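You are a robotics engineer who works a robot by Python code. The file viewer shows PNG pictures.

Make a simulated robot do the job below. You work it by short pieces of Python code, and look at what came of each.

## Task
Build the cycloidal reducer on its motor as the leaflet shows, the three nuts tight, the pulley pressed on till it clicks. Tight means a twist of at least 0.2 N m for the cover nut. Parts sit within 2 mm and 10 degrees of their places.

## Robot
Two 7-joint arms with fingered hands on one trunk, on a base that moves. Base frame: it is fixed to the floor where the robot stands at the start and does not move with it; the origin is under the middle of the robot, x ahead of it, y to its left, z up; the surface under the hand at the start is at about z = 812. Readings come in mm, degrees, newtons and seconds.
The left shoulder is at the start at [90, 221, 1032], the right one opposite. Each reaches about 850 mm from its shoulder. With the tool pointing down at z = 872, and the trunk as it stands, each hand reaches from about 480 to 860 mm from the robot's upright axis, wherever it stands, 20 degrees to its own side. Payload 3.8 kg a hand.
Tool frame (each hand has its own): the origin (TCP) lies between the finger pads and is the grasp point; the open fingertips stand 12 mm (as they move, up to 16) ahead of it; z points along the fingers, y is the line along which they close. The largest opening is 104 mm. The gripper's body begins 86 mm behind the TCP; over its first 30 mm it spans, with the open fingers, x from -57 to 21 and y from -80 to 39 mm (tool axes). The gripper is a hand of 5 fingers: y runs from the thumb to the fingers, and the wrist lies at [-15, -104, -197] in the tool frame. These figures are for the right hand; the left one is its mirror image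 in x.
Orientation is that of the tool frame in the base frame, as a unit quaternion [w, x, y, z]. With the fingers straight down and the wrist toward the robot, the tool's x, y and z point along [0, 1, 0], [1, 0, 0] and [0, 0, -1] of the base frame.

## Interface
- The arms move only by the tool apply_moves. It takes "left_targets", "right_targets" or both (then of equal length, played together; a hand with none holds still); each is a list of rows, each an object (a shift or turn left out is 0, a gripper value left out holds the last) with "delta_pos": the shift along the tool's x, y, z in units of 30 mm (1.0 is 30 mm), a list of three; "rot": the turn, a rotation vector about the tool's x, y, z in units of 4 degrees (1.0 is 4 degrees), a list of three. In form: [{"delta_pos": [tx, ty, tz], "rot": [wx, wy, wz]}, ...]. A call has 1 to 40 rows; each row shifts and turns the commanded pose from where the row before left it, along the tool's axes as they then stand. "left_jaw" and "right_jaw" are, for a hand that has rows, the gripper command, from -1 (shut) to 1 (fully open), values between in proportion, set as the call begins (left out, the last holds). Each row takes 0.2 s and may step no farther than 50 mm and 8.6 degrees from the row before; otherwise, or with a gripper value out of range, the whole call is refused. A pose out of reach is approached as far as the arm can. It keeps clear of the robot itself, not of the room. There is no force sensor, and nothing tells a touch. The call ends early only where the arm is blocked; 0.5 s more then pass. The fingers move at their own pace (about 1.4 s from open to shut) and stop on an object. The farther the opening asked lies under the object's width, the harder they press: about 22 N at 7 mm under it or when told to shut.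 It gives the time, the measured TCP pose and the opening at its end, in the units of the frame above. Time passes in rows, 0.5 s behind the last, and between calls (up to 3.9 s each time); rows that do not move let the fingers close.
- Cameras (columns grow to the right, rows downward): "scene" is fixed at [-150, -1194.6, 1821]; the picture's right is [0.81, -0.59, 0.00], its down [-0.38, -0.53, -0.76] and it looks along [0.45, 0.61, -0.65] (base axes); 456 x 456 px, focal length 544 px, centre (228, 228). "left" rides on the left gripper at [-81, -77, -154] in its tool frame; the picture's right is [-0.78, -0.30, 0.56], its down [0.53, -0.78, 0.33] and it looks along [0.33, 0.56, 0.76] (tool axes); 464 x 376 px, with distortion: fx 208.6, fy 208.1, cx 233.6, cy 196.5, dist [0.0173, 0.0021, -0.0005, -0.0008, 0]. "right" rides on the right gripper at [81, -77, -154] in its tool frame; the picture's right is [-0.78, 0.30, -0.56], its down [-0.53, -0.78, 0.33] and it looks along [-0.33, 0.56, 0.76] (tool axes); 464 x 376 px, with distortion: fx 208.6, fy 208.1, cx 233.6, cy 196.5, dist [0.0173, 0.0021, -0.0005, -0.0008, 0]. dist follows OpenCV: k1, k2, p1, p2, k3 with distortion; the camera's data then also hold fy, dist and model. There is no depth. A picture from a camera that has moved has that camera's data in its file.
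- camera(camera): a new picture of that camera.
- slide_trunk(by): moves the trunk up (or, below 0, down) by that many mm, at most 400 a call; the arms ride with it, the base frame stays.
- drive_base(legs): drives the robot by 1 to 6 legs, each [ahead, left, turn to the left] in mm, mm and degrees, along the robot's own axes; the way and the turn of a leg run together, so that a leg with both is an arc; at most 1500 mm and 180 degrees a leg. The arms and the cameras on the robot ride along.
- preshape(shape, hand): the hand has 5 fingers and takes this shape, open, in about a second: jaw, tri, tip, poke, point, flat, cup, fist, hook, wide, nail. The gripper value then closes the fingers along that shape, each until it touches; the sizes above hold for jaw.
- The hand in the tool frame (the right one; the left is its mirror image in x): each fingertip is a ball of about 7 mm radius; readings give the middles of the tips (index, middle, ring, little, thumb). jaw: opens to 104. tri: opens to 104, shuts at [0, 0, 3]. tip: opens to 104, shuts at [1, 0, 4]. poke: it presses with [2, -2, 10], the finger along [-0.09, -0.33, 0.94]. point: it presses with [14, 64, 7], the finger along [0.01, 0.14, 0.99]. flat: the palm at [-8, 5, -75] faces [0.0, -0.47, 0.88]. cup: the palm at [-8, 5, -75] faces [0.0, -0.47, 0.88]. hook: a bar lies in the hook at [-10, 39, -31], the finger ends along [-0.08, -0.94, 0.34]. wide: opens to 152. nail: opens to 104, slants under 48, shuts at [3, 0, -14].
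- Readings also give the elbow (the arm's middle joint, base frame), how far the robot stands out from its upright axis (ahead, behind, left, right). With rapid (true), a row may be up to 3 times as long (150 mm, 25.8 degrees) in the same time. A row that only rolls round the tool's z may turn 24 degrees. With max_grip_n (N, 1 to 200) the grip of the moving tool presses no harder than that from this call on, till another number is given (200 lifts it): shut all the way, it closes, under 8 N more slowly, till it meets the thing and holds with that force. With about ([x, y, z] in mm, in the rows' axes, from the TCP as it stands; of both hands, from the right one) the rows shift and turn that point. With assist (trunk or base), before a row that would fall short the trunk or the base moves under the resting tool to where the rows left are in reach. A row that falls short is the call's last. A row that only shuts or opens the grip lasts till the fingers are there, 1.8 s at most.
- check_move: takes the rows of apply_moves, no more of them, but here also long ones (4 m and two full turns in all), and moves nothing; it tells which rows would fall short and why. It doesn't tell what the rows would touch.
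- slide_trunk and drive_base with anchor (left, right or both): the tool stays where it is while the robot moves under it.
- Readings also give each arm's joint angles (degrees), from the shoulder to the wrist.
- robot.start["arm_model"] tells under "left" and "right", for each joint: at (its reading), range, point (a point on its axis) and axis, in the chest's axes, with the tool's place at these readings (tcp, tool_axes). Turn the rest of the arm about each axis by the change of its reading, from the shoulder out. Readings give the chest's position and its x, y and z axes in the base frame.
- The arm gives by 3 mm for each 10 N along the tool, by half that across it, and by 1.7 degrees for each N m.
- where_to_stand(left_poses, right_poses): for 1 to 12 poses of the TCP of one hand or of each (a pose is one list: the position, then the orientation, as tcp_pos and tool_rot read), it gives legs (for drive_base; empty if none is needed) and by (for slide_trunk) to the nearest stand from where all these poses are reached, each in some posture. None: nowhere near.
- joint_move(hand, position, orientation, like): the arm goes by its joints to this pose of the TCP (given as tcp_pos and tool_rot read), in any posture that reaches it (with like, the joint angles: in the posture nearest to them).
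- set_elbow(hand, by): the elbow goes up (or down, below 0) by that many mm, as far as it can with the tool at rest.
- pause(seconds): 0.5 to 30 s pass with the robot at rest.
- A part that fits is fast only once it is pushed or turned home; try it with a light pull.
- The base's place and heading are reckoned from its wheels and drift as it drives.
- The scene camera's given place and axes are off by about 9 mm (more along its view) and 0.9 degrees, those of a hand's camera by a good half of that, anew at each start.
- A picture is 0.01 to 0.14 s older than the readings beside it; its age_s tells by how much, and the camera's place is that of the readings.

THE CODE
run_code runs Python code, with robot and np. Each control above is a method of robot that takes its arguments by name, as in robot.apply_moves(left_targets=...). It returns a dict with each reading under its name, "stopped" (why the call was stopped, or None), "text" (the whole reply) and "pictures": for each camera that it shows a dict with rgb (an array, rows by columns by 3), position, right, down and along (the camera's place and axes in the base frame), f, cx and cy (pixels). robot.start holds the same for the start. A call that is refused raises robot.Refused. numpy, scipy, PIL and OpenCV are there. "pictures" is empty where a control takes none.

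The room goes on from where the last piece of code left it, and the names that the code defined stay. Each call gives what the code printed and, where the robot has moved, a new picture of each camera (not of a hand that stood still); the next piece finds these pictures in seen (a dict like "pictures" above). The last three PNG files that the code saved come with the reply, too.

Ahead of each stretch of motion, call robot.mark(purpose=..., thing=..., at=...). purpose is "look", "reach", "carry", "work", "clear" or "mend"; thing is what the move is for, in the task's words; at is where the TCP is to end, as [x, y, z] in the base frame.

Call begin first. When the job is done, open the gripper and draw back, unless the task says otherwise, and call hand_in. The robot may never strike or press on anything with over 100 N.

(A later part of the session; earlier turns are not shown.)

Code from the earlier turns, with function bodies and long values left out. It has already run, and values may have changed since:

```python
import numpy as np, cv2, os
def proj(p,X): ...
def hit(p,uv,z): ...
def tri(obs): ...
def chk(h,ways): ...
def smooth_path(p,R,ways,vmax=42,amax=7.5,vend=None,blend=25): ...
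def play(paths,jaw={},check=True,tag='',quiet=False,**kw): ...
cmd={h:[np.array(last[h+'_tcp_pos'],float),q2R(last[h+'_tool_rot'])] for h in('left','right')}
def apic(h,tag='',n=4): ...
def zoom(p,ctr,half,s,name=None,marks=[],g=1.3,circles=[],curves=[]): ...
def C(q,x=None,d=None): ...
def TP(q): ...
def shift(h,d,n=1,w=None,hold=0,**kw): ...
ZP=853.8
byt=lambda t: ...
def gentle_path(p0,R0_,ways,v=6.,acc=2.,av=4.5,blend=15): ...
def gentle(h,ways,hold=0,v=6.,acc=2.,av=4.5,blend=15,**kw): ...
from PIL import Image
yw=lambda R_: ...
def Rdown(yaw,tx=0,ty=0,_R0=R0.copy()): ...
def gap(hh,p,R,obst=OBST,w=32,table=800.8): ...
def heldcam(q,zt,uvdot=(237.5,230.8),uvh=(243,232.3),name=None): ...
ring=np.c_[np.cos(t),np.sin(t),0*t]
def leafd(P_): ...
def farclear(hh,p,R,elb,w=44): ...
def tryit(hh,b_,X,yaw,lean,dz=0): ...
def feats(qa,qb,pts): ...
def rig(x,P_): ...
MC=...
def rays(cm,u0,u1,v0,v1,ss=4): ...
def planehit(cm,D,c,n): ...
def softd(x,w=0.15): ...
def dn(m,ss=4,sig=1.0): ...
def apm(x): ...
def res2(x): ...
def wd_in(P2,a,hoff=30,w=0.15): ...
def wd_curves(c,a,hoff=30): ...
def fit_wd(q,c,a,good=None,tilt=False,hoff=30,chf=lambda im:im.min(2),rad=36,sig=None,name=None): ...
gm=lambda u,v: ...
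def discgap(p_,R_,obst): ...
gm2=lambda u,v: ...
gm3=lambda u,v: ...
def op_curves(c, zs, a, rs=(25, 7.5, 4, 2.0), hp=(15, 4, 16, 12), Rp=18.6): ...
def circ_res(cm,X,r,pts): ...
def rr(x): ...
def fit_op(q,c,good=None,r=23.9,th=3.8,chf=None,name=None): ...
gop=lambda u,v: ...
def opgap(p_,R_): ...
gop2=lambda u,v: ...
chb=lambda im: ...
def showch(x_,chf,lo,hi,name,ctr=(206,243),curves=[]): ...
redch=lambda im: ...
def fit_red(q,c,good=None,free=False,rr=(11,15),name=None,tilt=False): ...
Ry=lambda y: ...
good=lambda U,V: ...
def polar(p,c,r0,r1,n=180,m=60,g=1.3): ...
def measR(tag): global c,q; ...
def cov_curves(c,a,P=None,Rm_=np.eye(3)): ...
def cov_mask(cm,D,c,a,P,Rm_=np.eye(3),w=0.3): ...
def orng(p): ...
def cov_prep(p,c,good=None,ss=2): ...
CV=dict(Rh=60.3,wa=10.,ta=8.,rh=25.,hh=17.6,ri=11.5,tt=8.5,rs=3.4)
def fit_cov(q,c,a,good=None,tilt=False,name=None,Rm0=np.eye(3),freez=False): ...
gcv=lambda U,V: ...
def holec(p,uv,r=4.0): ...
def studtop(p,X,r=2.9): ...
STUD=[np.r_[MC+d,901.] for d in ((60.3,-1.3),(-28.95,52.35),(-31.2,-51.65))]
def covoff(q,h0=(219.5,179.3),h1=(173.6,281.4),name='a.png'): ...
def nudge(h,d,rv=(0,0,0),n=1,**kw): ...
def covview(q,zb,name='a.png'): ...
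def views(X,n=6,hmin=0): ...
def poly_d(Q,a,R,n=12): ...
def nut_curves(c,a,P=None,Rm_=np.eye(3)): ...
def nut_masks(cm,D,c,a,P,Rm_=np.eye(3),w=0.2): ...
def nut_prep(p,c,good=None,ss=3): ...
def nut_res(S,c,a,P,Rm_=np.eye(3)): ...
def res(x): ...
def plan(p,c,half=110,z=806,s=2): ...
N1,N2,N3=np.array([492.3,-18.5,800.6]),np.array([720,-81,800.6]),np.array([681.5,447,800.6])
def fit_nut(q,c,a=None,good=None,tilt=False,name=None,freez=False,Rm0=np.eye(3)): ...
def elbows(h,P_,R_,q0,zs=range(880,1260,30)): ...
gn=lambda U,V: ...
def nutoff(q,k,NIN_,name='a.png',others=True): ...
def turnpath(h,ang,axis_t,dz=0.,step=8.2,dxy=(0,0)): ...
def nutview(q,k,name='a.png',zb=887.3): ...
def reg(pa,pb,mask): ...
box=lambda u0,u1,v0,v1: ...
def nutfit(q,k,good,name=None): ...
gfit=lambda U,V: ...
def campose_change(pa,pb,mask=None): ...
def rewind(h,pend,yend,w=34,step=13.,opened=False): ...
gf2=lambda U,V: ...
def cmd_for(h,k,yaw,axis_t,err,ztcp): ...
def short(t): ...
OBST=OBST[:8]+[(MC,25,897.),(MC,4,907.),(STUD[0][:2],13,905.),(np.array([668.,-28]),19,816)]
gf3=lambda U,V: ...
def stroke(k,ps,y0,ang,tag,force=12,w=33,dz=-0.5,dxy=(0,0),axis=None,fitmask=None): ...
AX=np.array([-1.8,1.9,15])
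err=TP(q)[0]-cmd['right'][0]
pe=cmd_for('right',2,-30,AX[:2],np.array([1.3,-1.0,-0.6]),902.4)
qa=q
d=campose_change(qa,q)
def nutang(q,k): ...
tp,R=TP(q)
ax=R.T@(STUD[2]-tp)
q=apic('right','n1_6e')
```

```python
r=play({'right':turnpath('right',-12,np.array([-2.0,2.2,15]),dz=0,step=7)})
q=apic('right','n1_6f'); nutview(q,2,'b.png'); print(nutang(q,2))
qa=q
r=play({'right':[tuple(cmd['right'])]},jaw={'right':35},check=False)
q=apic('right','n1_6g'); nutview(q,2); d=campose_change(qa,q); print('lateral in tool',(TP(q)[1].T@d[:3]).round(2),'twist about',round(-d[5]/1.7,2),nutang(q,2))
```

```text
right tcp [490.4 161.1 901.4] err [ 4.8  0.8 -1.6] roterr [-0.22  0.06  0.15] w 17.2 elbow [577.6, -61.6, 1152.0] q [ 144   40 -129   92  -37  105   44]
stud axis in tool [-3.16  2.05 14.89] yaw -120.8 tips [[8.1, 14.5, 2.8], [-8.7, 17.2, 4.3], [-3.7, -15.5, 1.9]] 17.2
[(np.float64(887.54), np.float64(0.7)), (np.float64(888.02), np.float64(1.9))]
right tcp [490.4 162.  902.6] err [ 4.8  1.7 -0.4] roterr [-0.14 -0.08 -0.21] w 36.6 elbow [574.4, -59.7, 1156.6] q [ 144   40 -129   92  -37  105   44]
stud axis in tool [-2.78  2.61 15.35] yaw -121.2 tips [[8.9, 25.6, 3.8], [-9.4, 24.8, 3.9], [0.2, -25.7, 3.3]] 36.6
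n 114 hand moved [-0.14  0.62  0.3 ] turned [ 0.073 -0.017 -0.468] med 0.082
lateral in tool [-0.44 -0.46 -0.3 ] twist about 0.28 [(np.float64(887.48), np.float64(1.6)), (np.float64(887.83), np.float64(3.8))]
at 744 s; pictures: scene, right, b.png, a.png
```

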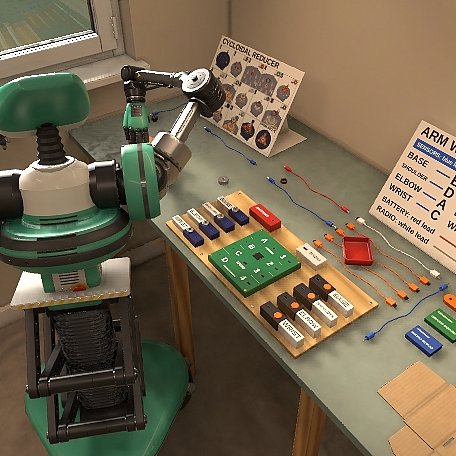

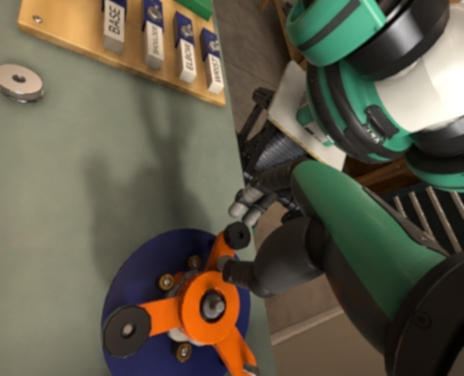

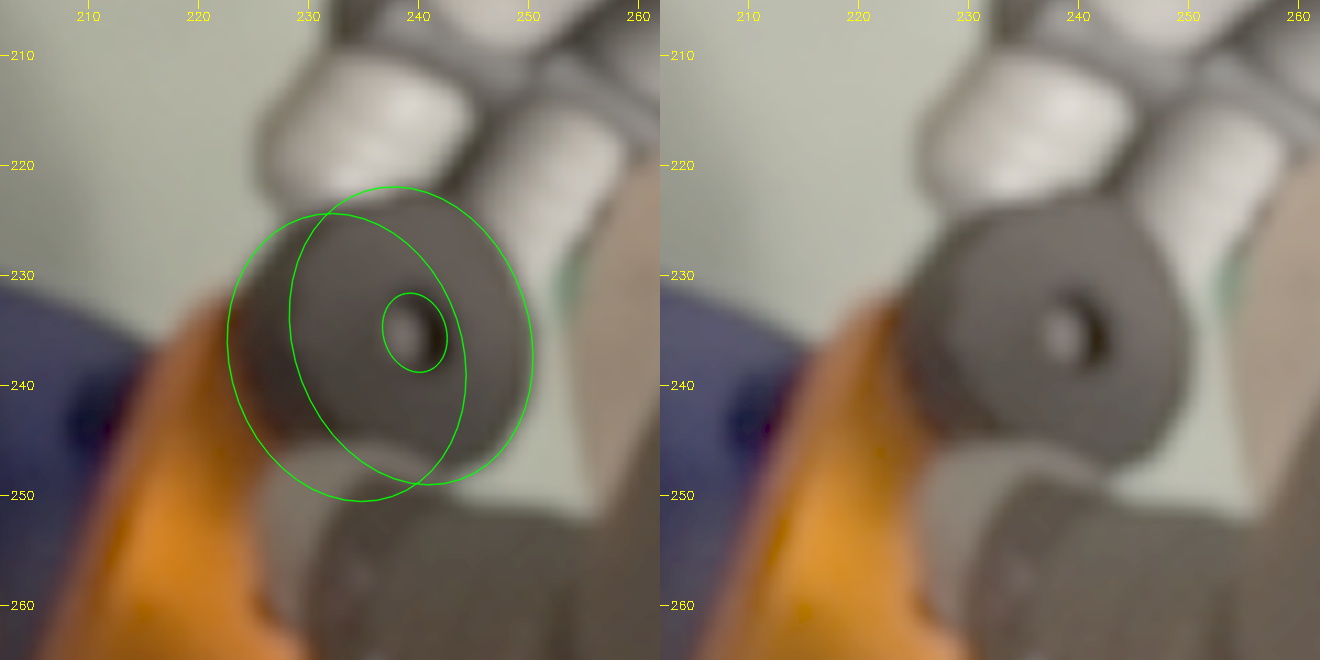

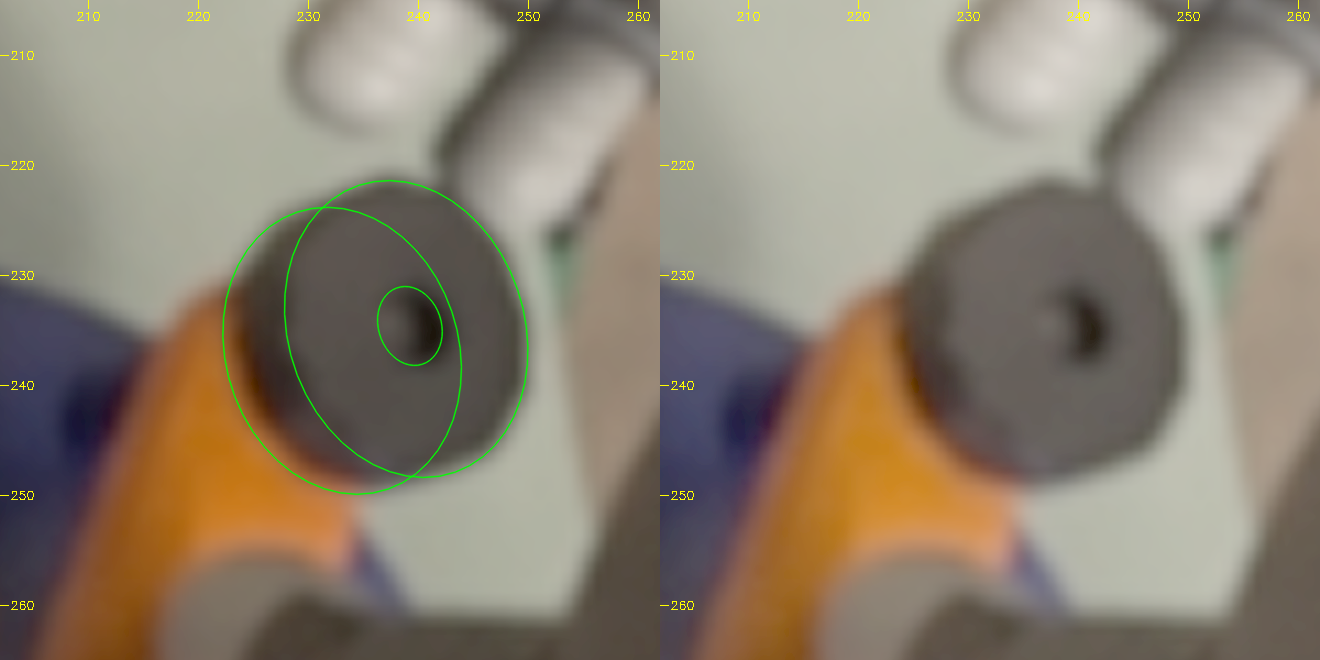

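```python
err=TP(q)[0]-cmd['right'][0]; print(err)
pe=cmd_for('right',2,-78,np.array([-1.6,2.4]),np.array([3.2,-0.2,-0.8]),902.2); print(pe,cmd['right'][0])
r=rewind('right',pe,-78,opened=True)
q=apic('right','n1_7a'); nutview(q,2,'b.png'); print(nutang(q,2))
r=play({'right':[tuple(cmd['right'])]},jaw={'right':0},check=False,max_grip_n=200)
tp,R=TP(q); ax=R.T@(STUD[2]-tp); ax[2]=15
r=play({'right':turnpath('right',-36,(ax+AX)/2,dz=0,step=7)})
q=apic('right','n1_7b'); nutview(q,2); print(nutang(q,2))
```

```text
[ 4.40319768  0.24670812 -0.35044735]
[484.20064734 162.63110337 903.        ] [485.63878083 160.34060348 903.        ]
right tcp [486.1 163.5 901.8] err [ 1.9  0.9 -1.2] roterr [-0.35  0.08  0.17] w 34.6 elbow [557.9, -39.1, 1167.3] q [ 143   35 -125   99  -54  112   13]
stud axis in tool [-1.28  3.55 14.74] yaw -77.8 tips [[8.9, 25.6, 3.8], [-9.4, 24.8, 3.9], [0.0, -25.1, 3.0]] 34.6
[(np.float64(887.52), np.float64(29.0)), (np.float64(887.68), np.float64(28.1))]
right tcp [486.2 163.2 901.8] err [ 2.   0.6 -1.2] roterr [-0.35  0.08 -0.07] w 18.0 elbow [557.9, -39.1, 1167.3] q [ 143   35 -125   99  -54  112   13]
right tcp [490.6 163.4 901.2] err [ 4.8  1.9 -1.8] roterr [-0.31  0.18  0.1 ] w 16.4 elbow [572.9, -56.2, 1157.5] q [ 143   39 -128   92  -39  107   39]
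stud axis in tool [-3.2   3.27 14.77] yaw -113.9 tips [[9.3, 15.7, 3.8], [-9.5, 17.5, 3.7], [-1.1, -13.5, 1.6]] 16.4
[(np.float64(887.6), np.float64(29.2)), (np.float64(888.07), np.float64(23.1))]
at 749 s; pictures: scene, right, b.png, a.png
```

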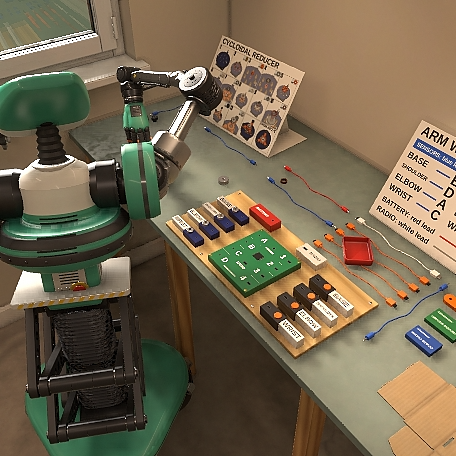

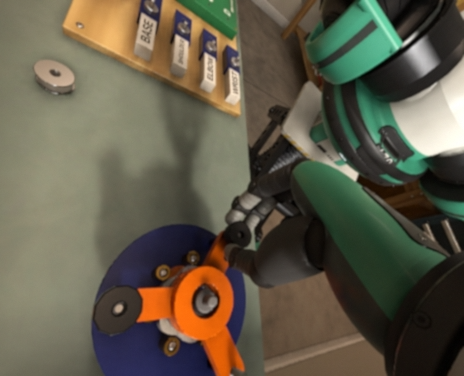

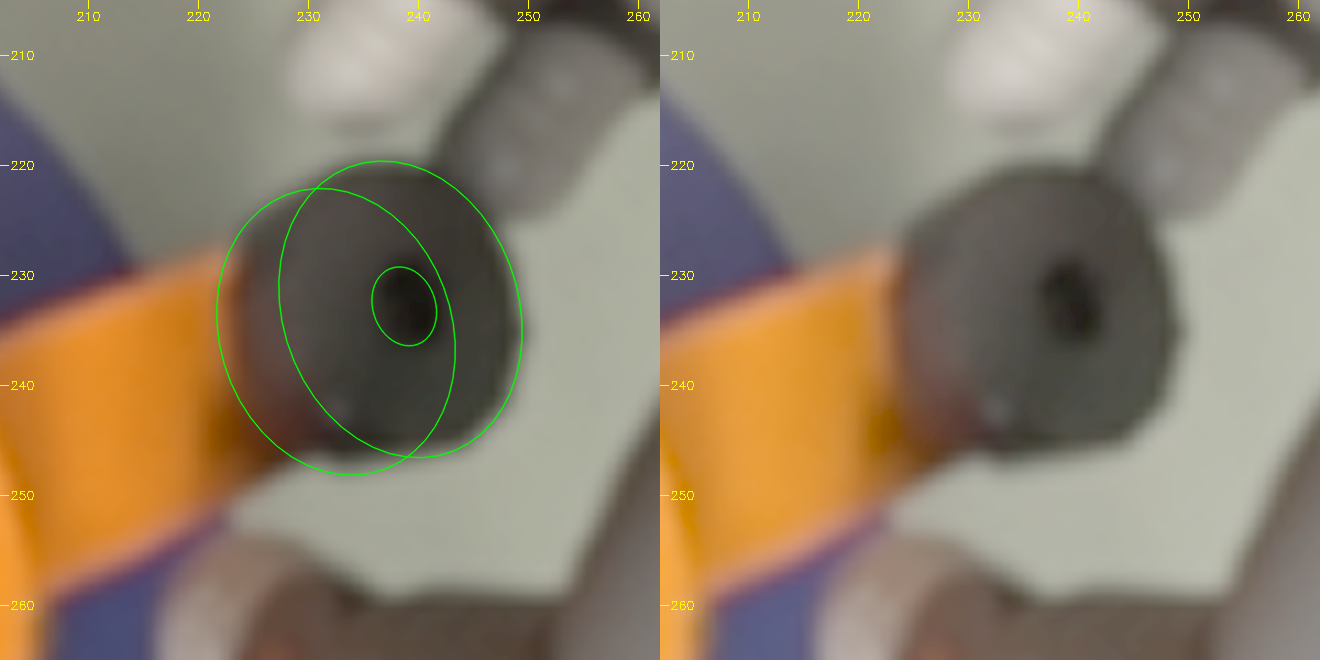

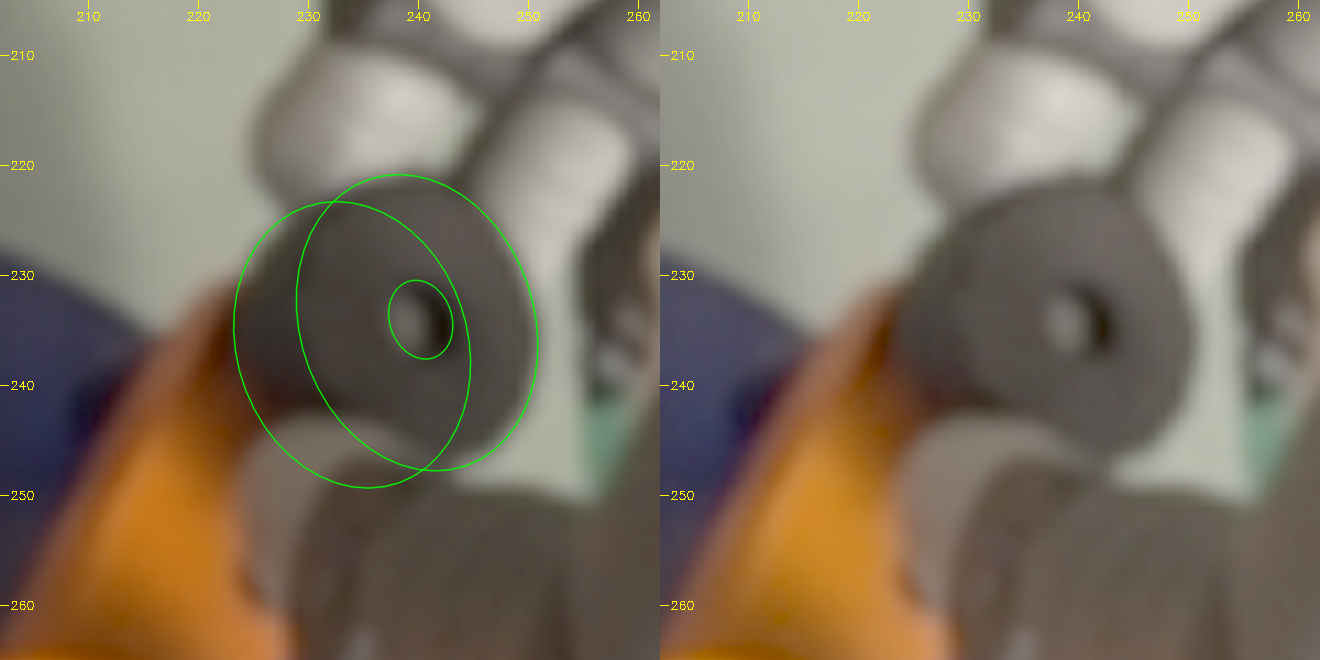

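```python
r=play({'right':turnpath('right',-20,np.array([-2.4,2.6,15]),dz=0,step=7)})
q=apic('right','n1_7c'); nutview(q,2); print(nutang(q,2))
```

```text
right tcp [489.5 155.4 901.3] err [ 3.4 -4.9 -1.7] roterr [-0.36  0.02  0.1 ] w 15.0 elbow [590.2, -80.2, 1147.1] q [ 143   45 -128   94  -35  101   55]
stud axis in tool [-6.46 -1.83 14.38] yaw -133.9 tips [[7.0, 10.0, 1.9], [-9.5, 15.2, 3.2], [11.9, 5.4, -5.0]] 15.0
[(np.float64(885.32), np.float64(25.9)), (np.float64(885.89), np.float64(28.9))]
at 751 s; pictures: scene, right, a.png
```

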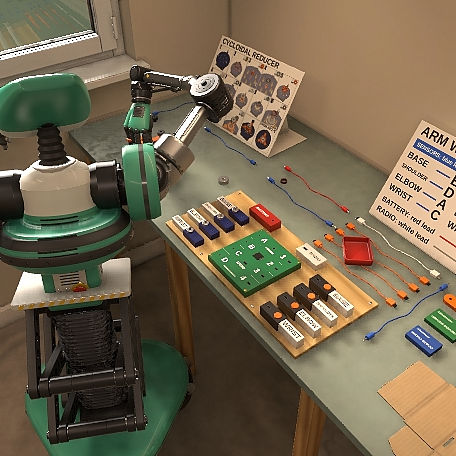

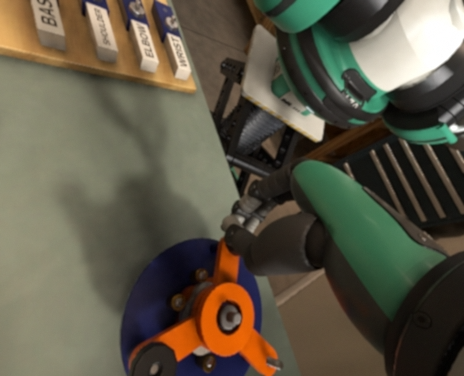

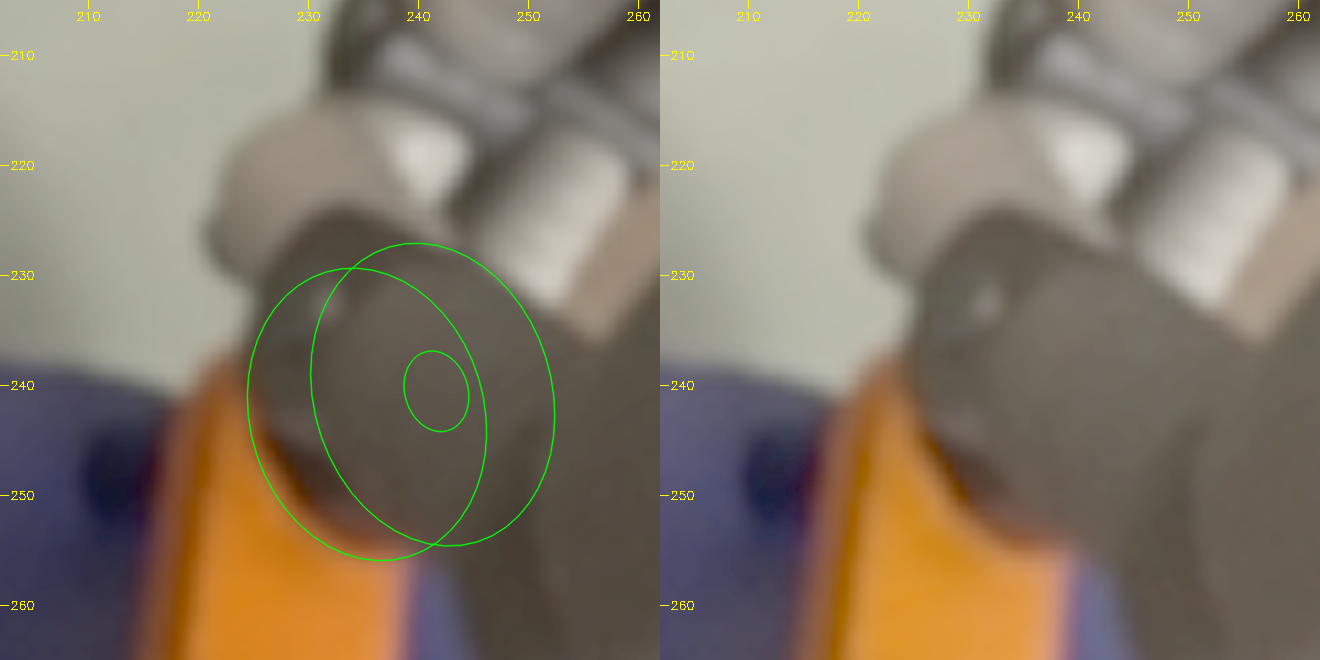

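```python
robot.mark(purpose='mend',thing='second nut',at=[487,161,914])
r=shift('right',[0,0,12],n=3,w=36,hold=2)
q=apic('right','n1_7d'); nutview(q,2); print(nutang(q,2))
cur=cov_curves(np.r_[MC,879.3],-1.1,CV)
zoom(q,(200,290),90,5,'b.png',curves=cur[:2]+[cu for i,cu in enumerate(cur[4:]) if i%3!=1]+[s+3*ring for s in STUD]+[np.r_[MC,ZP]+70*ring],g=1.1);
```

```text
right tcp [490.6 161.1 914.4] err [ 4.5  0.8 -0.6] roterr [ 0.11 -0.04 -0.05] w 36.6 elbow [586.2, -80.1, 1149.1] q [ 144   45 -127   92  -34  103   56]
stud axis in tool [-2.57  3.07 26.36] yaw -134.0 tips [[8.1, 25.3, 4.0], [-8.7, 24.5, 4.1], [-0.3, -26.2, 3.6]] 36.6
[(np.float64(887.53), np.float64(22.8)), (np.float64(887.73), np.float64(21.5))]
at 752 s; pictures: scene, right, a.png, b.png
```

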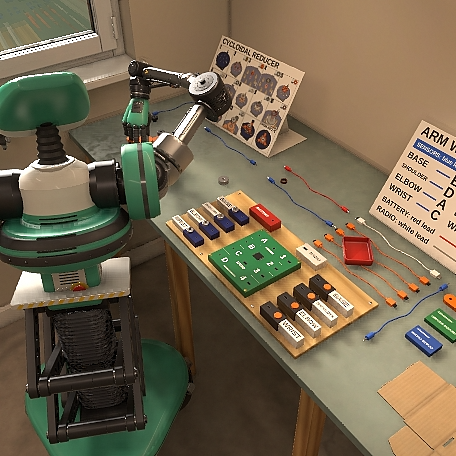

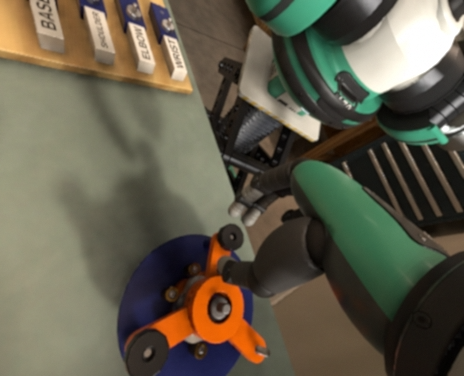

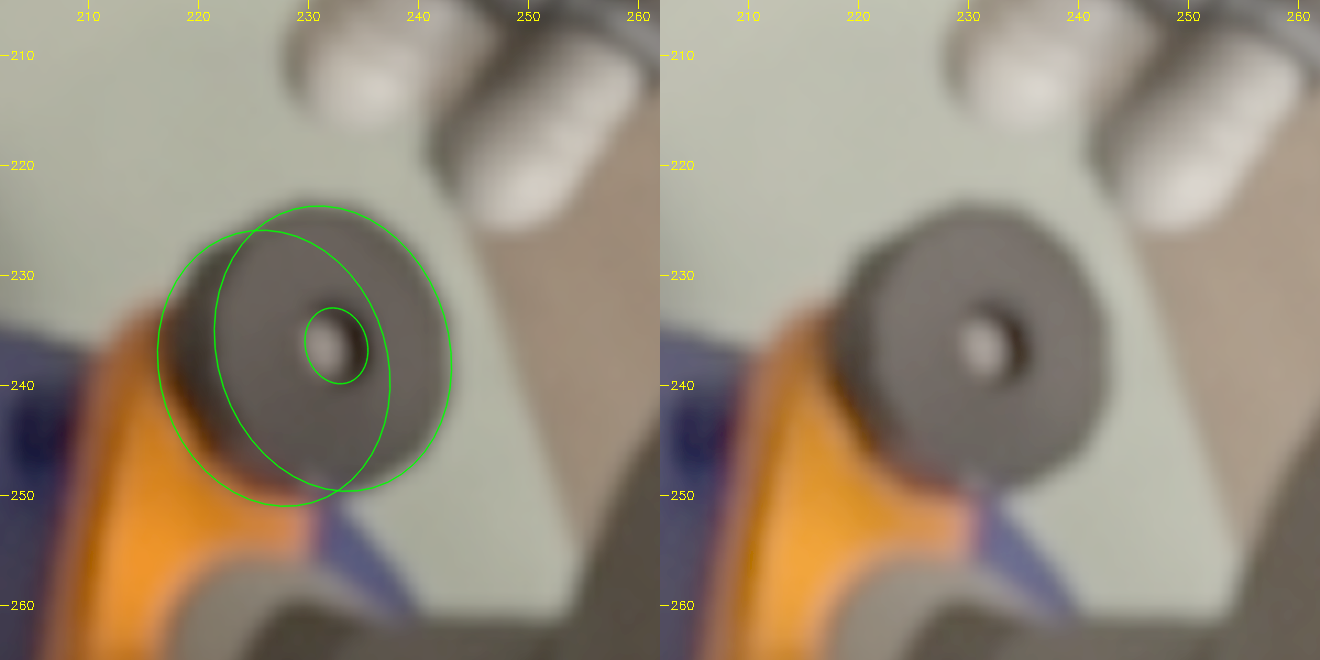

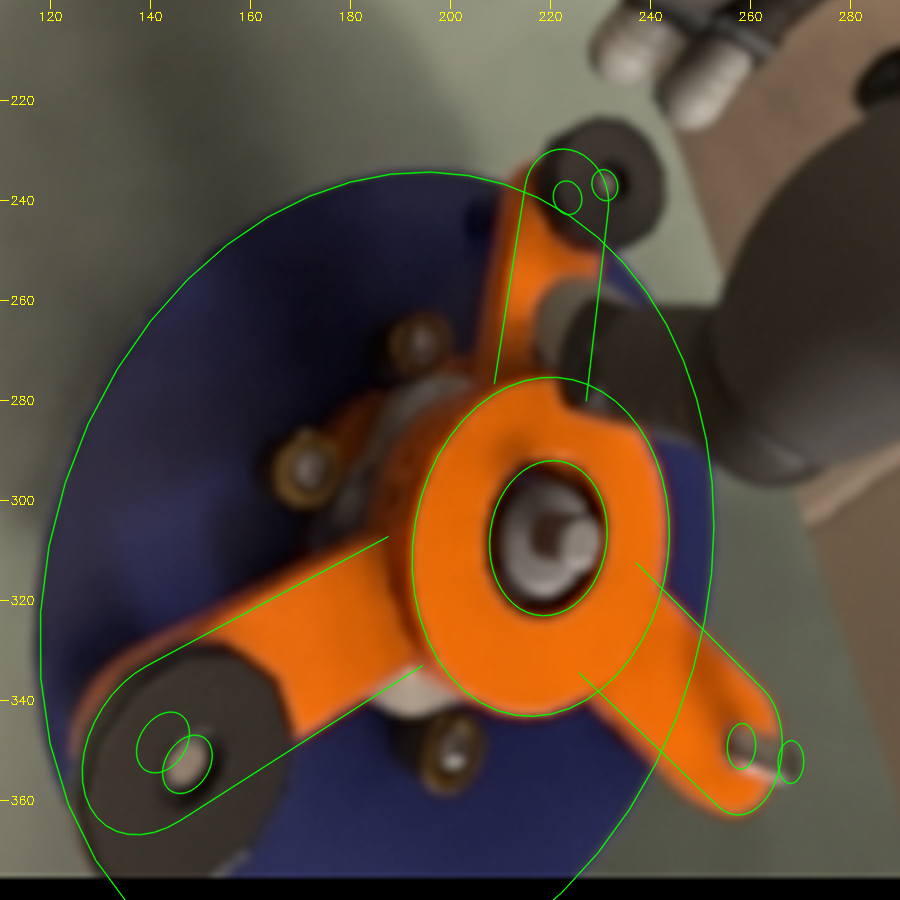

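```python
DONE=[0,2]; OBST=OBST+[(STUD[2][:2],13,905.)]
p,Rc=cmd['right']
for y in (20,30,40,50,60,70):
    ways=[(p+[0,0,22],Rc),(np.array([530,230,945.]),Rdown(-50)),(np.array([610,350,930.]),Rdown(20)),(np.r_[N3[:2],860],Rdown(y)),(np.r_[N3[:2]+[2,3],817],Rdown(y))]
    print(y,short(chk('right',ways)))
for t in ('d1','d2','d3','d4'): print(t,byt(t)['tp'],yw(byt(t)['tR']))
for e,qq in elbows('right',np.r_[N3[:2],818],Rdown(48),np.array([110,20,-90,40,-100,90,-130.]),zs=range(930,1150,20)): print('  ',e,qq)
```

```text
20 ok
30 ok
40 ok
50 ok
60 ok
70 right hand would fall short: row 5 (row 5: joint 7 at its end (1 is at the shoulder); short by 23.0 mm and 1.0 degrees; another posture of the arm reaches the last pose; with assist the robot looks for a place from which the rows 
d1 [744.8 363.9 823.5] 9.2
d2 [742.9 361.2 811.3] 9.2
d3 [742.5 363.8 812.6] 9.1
d4 [743.4 363.5 822.4] 9.2
   [511.  57. 950.] [  86.   15.  -31.   43. -160.   72. -155.]
   [529.  47. 970.] [  91.   20.  -50.   43. -144.   69. -149.]
   [539.  42. 990.] [  96.   24.  -66.   43. -131.   65. -144.]
   [ 544.   40. 1010.] [ 102.   25.  -81.   43. -120.   61. -141.]
   [ 545.   40. 1030.] [ 108.   25.  -96.   43. -109.   57. -139.]
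   [ 541.   42. 1050.] [ 113.   24. -110.   43.  -97.   53. -138.]
   [ 533.   47. 1070.] [ 119.   21. -126.   43.  -83.   47. -138.]
   [ 517.   57. 1090.] [ 124.   16. -144.   43.  -65.   41. -140.]
at 752 s; pictures: scene
```

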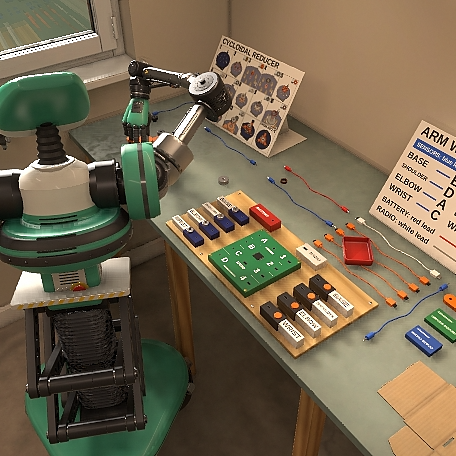

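```python
robot.mark(purpose='reach',thing='third nut',at=[681,447,816])
ways=[(p+[0,0,20],Rc,14),(np.array([530,230,945.]),Rdown(-60)),(np.array([620,360,915.]),Rdown(10)),(np.r_[N3[:2]-[3,1],858],Rdown(28))]
path=smooth_path(p,Rc,ways,blend=14); print(len(path),[round(gap('right',p_+[0,0,-2],R_,OBST,w=38)) for p_,R_ in path])
r=play({'right':path})
q=apic('right','n3_1'); c,a,x=fit_nut(q,N3,name='a.png',good=lambda U,V:V<262); tp,R=TP(q); print(c,a,R.T@(c+[0,0,12]-tp))
```

```text
24 [15, 18, 16, 16, 17, 19, 20, 24, 29, 27, 26, 23, 22, 22, 32, 49, 63, 71, 78, 87, 93, 73, 54, 42]
right tcp [682.  444.2 858.8] err [ 3.5 -1.8  0.8] roterr [-0.24 -0.39 -0.01] w 36.6 elbow [509.3, 64.6, 1074.3] q [ 118   16 -120   36  -94   63 -120]
[683.28275319 448.06493815 800.6       ] 24.039942520239126 [ 2.57262082  2.54429652 46.01230603]
at 758 s; pictures: scene, right, a.png
```

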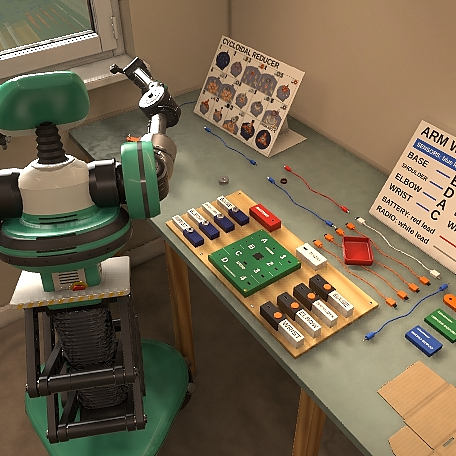

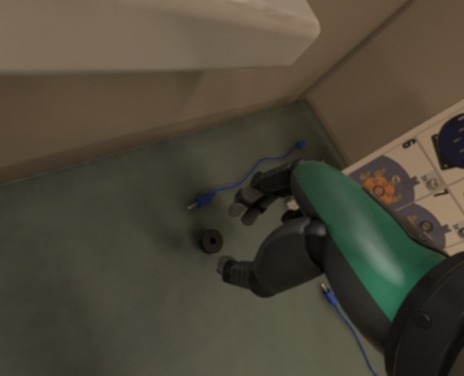

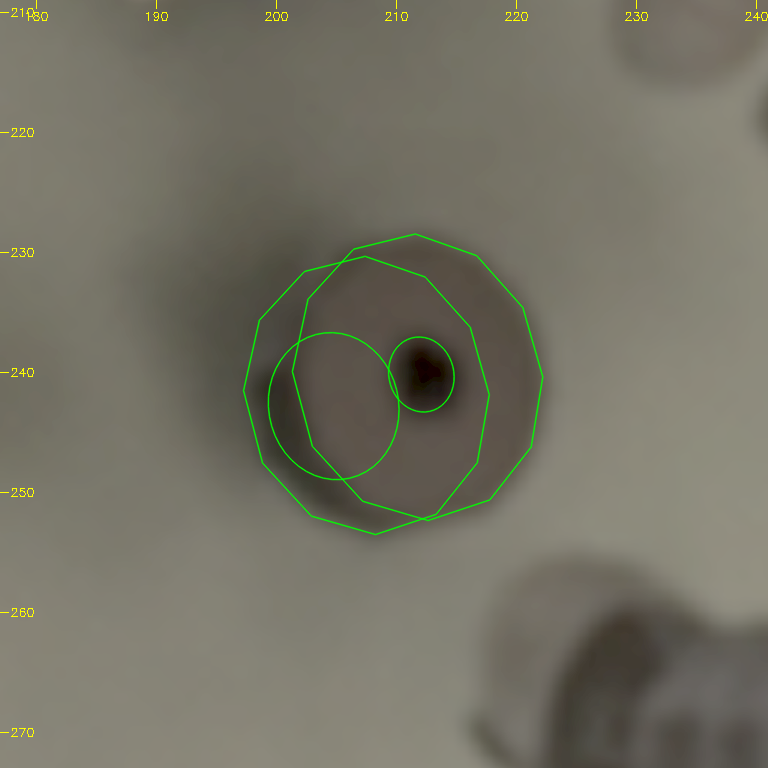

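```python
Xs_,e=tri([(C(q),(292,66)),(C(byt('n2_7')),(335,83)),(C(byt('n1_4')),(390,150))]); print(Xs_,e)
print(C(q)['position'], hit(C(q),(0,75),Xs_[2]), hit(C(q),(150,69),Xs_[2]))
```

```text
[730.21296637 530.41675977 957.31620338] [array([ 0.7, -0.8]), array([-0.4,  0.5]), array([ 0.1, -0.2])]
[ 572.45675109  483.896047   1012.72201078] [583.51003637 531.906743   957.31620338] [620.69752655 532.39736974 957.31620338]
at 758 s; pictures: none, as the robot has not moved
```

```python
p,Rc=cmd['right']; Rn=Rdown(33)
d=(c+[0,0,12]-Rn@np.array([0.4,1.8,3.2]))-tp; print(d)
r=gentle('right',[(p+d,Rn)],v=12,acc=4,max_grip_n=5)
q=apic('right','n3_2'); c,a,x=fit_nut(q,c,a,good=gn,name='b.png'); tp,R=TP(q); e=R.T@(c+[0,0,12]-tp); print(c,a,e)
if r is not None and abs(e[0]+0.4)<1.6 and abs(e[1]-1.5)<2.2 and abs(e[2]-3.2)<1.6:
    r=play({'right':[tuple(cmd['right'])]},jaw={'right':12},check=False,max_grip_n=5)
    q=apic('right','n3_3'); print(q['tips'][[0,1,4]],q['w'])
    c,a,x=fit_nut(q,c,a,name='a.png',good=gn); tp,R=TP(q); print(c,a,x,R.T@(c+[0,0,12]-tp))
```

```text
[ 4.22168448e-02  1.93286754e+00 -4.28205465e+01]
rows 6
right tcp [683.2 448.9 813.7] err [ 4.7  1.  -1.5] roterr [-0.16 -0.05 -0.23] w 36.6 elbow [513.9, 63.4, 1051.0] q [ 114   16 -120   36  -94   57 -122]
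[683.80362303 447.31920668 800.6       ] 21.257746518245277 [-1.44644154  0.58333385  1.1590868 ]
at 759 s; pictures: scene, right, b.png
```

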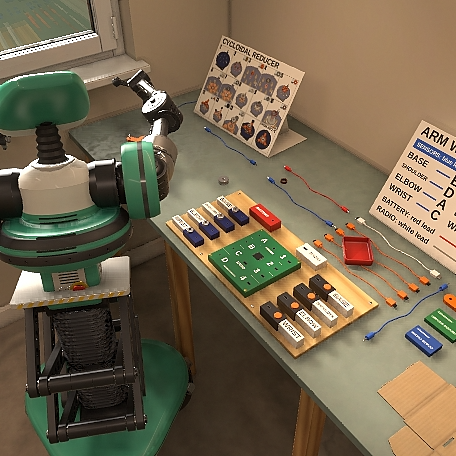

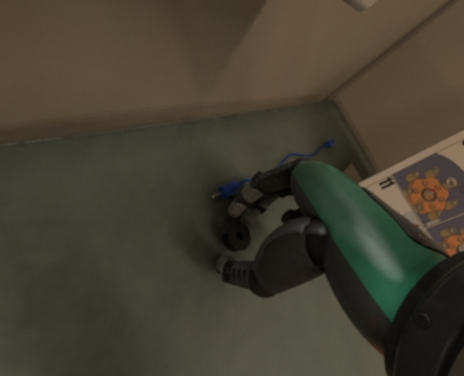

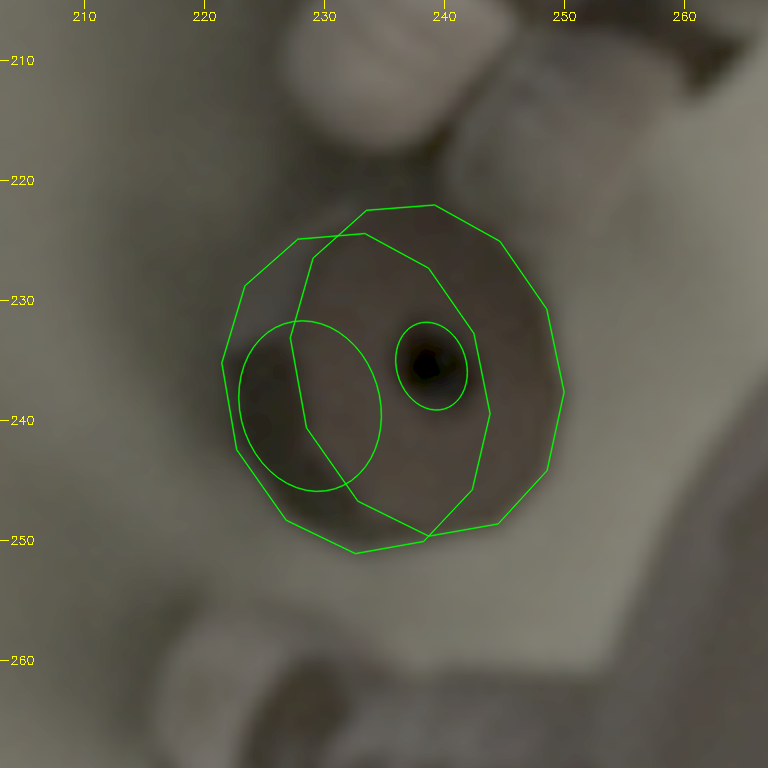

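```python
nudge('right',R@np.array([-0.8,-0.7,-1.9]),n=1)
r=play({'right':[tuple(cmd['right'])]},jaw={'right':12},check=False,max_grip_n=5)
q=apic('right','n3_3'); print(q['tips'][[0,1,4]],q['w'])
c,a,x=fit_nut(q,c,a,name='a.png',good=gn); tp,R=TP(q); print(c,a,x,R.T@(c+[0,0,12]-tp))
p,Rc=cmd['right']
for y0 in (96,102):
    print(y0,short(chk('right',[(p+[0,0,20],Rc),(np.array([620,370,915.]),Rdown(50)),(np.r_[STUD[1][:2],925],Rdown(y0)),(np.r_[STUD[1][:2],903],Rdown(y0))]+[(np.r_[STUD[1][:2],903],Rdown(y)) for y in np.arange(y0-20,-150,-20)])))
```

```text
right tcp [683.2 448.5 815.6] err [ 4.8  1.6 -1.5] roterr [-0.05 -0.1  -0.23] w 36.6 elbow [510.7, 63.7, 1056.2] q [ 114   16 -120   36  -94   57 -122]
right tcp [683.2 448.5 815.8] err [ 4.8  1.6 -1.3] roterr [-0.05 -0.1  -0.23] w 21.6 elbow [512.3, 64.8, 1054.7] q [ 114   16 -120   36  -94   57 -122]
[[  7.4  16.1   3.6]
 [ -8.   15.7   3.7]
 [ -0.3 -18.8   2.6]] 21.6
[685.50309564 447.96657922 800.6       ] 19.08122220663587 [0. 0. 0.] [-2.02377979  2.53463321  3.33479998]
96 ok
102 ok
at 761 s; pictures: scene, right, a.png
```

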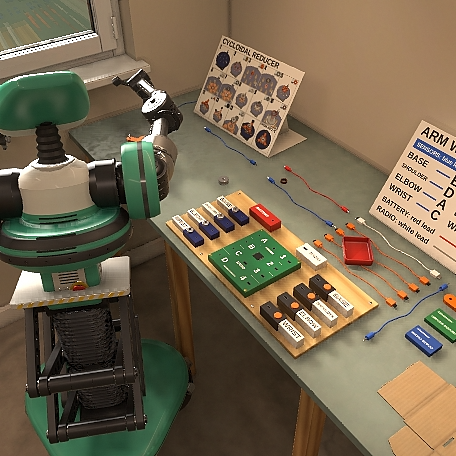

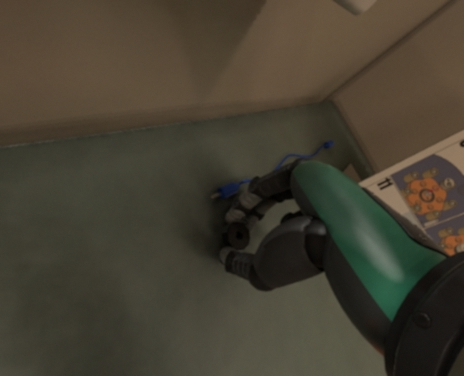

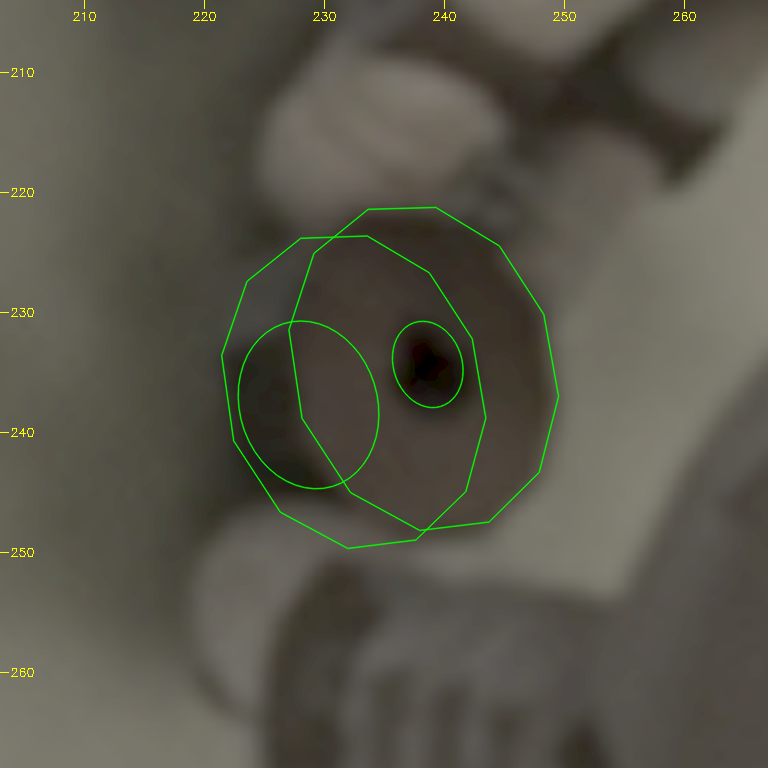

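```python
robot.mark(purpose='carry',thing='third nut',at=[489,264,906])
NIN=R.T@(c-tp); qn5=q; print(NIN)
Y0=102; Rn=Rdown(Y0); Ph=np.r_[STUD[1][:2],907.5]-Rn@NIN-np.array([3.5,0,-1])
ways=[(p+[0,-1,18],Rc),(np.array([630,385,895.]),Rdown(52)),(np.r_[Ph[:2]+[30,30],Ph[2]+8],Rdown(92)),(Ph,Rn)]
path=gentle_path(p,Rc,ways,20,4,6,20); print(len(path),[round(gap('right',p_+[0,0,-2],R_,OBST,w=22)) for p_,R_ in path])
r=play({'right':path[:5]})
q=apic('right','n3_4'); print(q['tips'][[0,1,4]],q['w']); tp,R=TP(q)
c,a,x=fit_nut(q,tp+R@NIN,None,name='a.png',good=gn); print(R.T@(c-tp),a)
Image.fromarray(np.hstack([zoom(qn5,(235,235),30,10,g=2.2),zoom(q,(235,235),30,10,g=2.2)])).save('b.png')
```

```text
[-2.00693153  2.54592839 15.33478283]
20 [5, 12, 22, 32, 44, 56, 68, 78, 84, 82, 69, 59, 54, 48, 33, 21, 16, 15, 16, 15]
right tcp [662.4 420.5 859.1] err [ 4.4  0.3 -1.3] roterr [-0.09 -0.46 -0.05] w 21.6 elbow [553.4, 16.4, 1098.2] q [ 124   28 -120   59  -97   57 -121]
[[  7.4  16.1   3.6]
 [ -8.   15.7   3.7]
 [ -0.4 -18.    1.7]] 21.6
[-2.58322899  2.8503108  15.33942291] 27.743370247998747
at 762 s; pictures: scene, right, a.png, b.png
```

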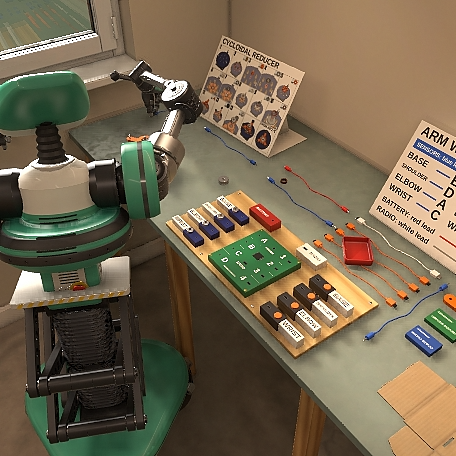

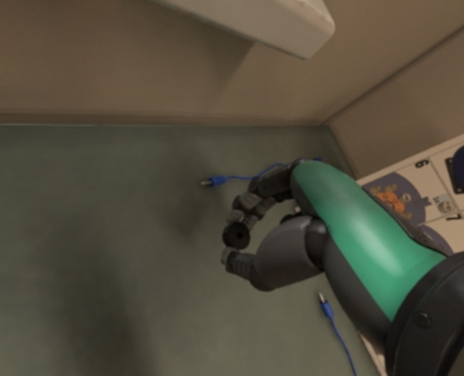

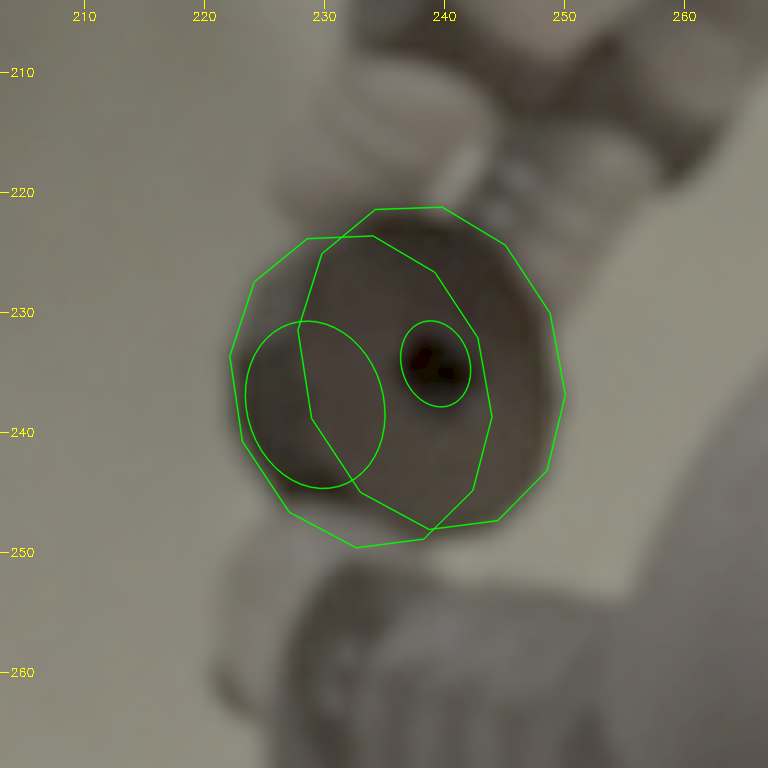

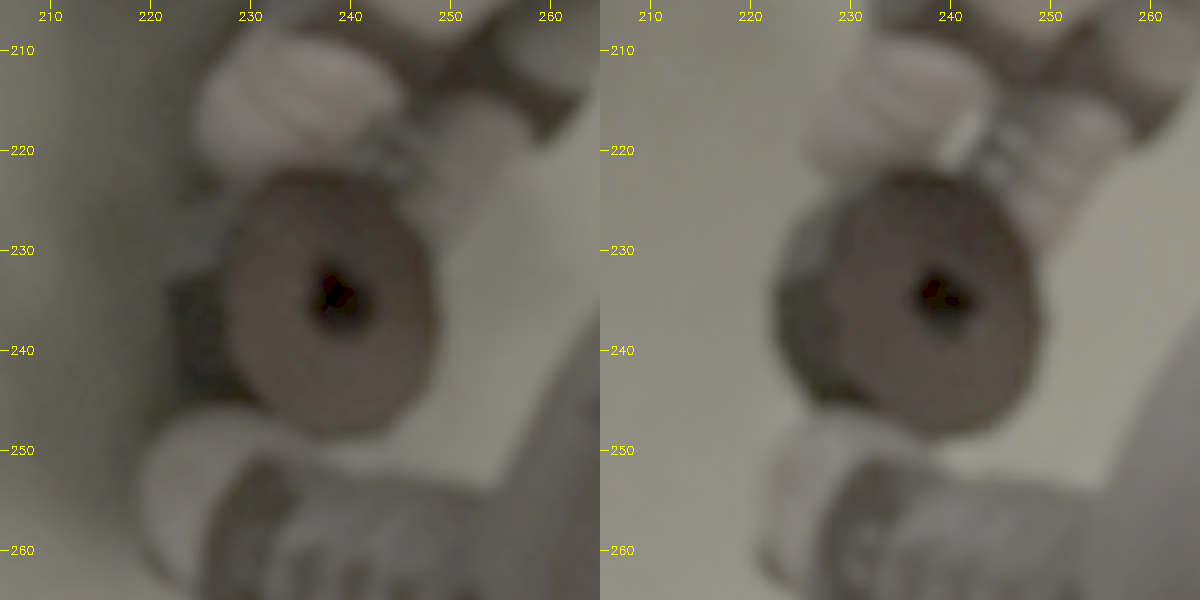

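```python
NIN=np.array([-2.4,2.3,15.3])
r=play({'right':path[5:]})
q=apic('right','n3_5'); print(q['tips'][[0,1,4]],q['w']); e=nutoff(q,1,NIN,others=False)
cur=cov_curves(np.r_[MC,879.3],-1.1,CV)
zoom(q,(232,260),100,4,'b.png',curves=cur[:2]+[cu for i,cu in enumerate(cur[4:]) if i%3!=1]+[s+3*ring for s in STUD]+[np.r_[MC,ZP]+70*ring],g=1.1);
```

```text
right tcp [486.9 263.9 921.7] err [ 3.2  3.1 -2.1] roterr [-0.09 -0.24 -0.07] w 18.9 elbow [615.9, -149.9, 1105.5] q [ 138   63 -111  113  -82   55 -169]
[[  9.4  16.4   4.1]
 [ -9.   15.4   3.7]
 [  1.8 -18.    3.4]] 18.9
d [-0.54 -1.57  0.04 -0.01 -0.01 -0.02] nut bottom [487.8  265.02 906.89] off [-0.78  1.27  5.89] axis [ 0.005 -0.003]
at 766 s; pictures: scene, right, a.png, b.png
```

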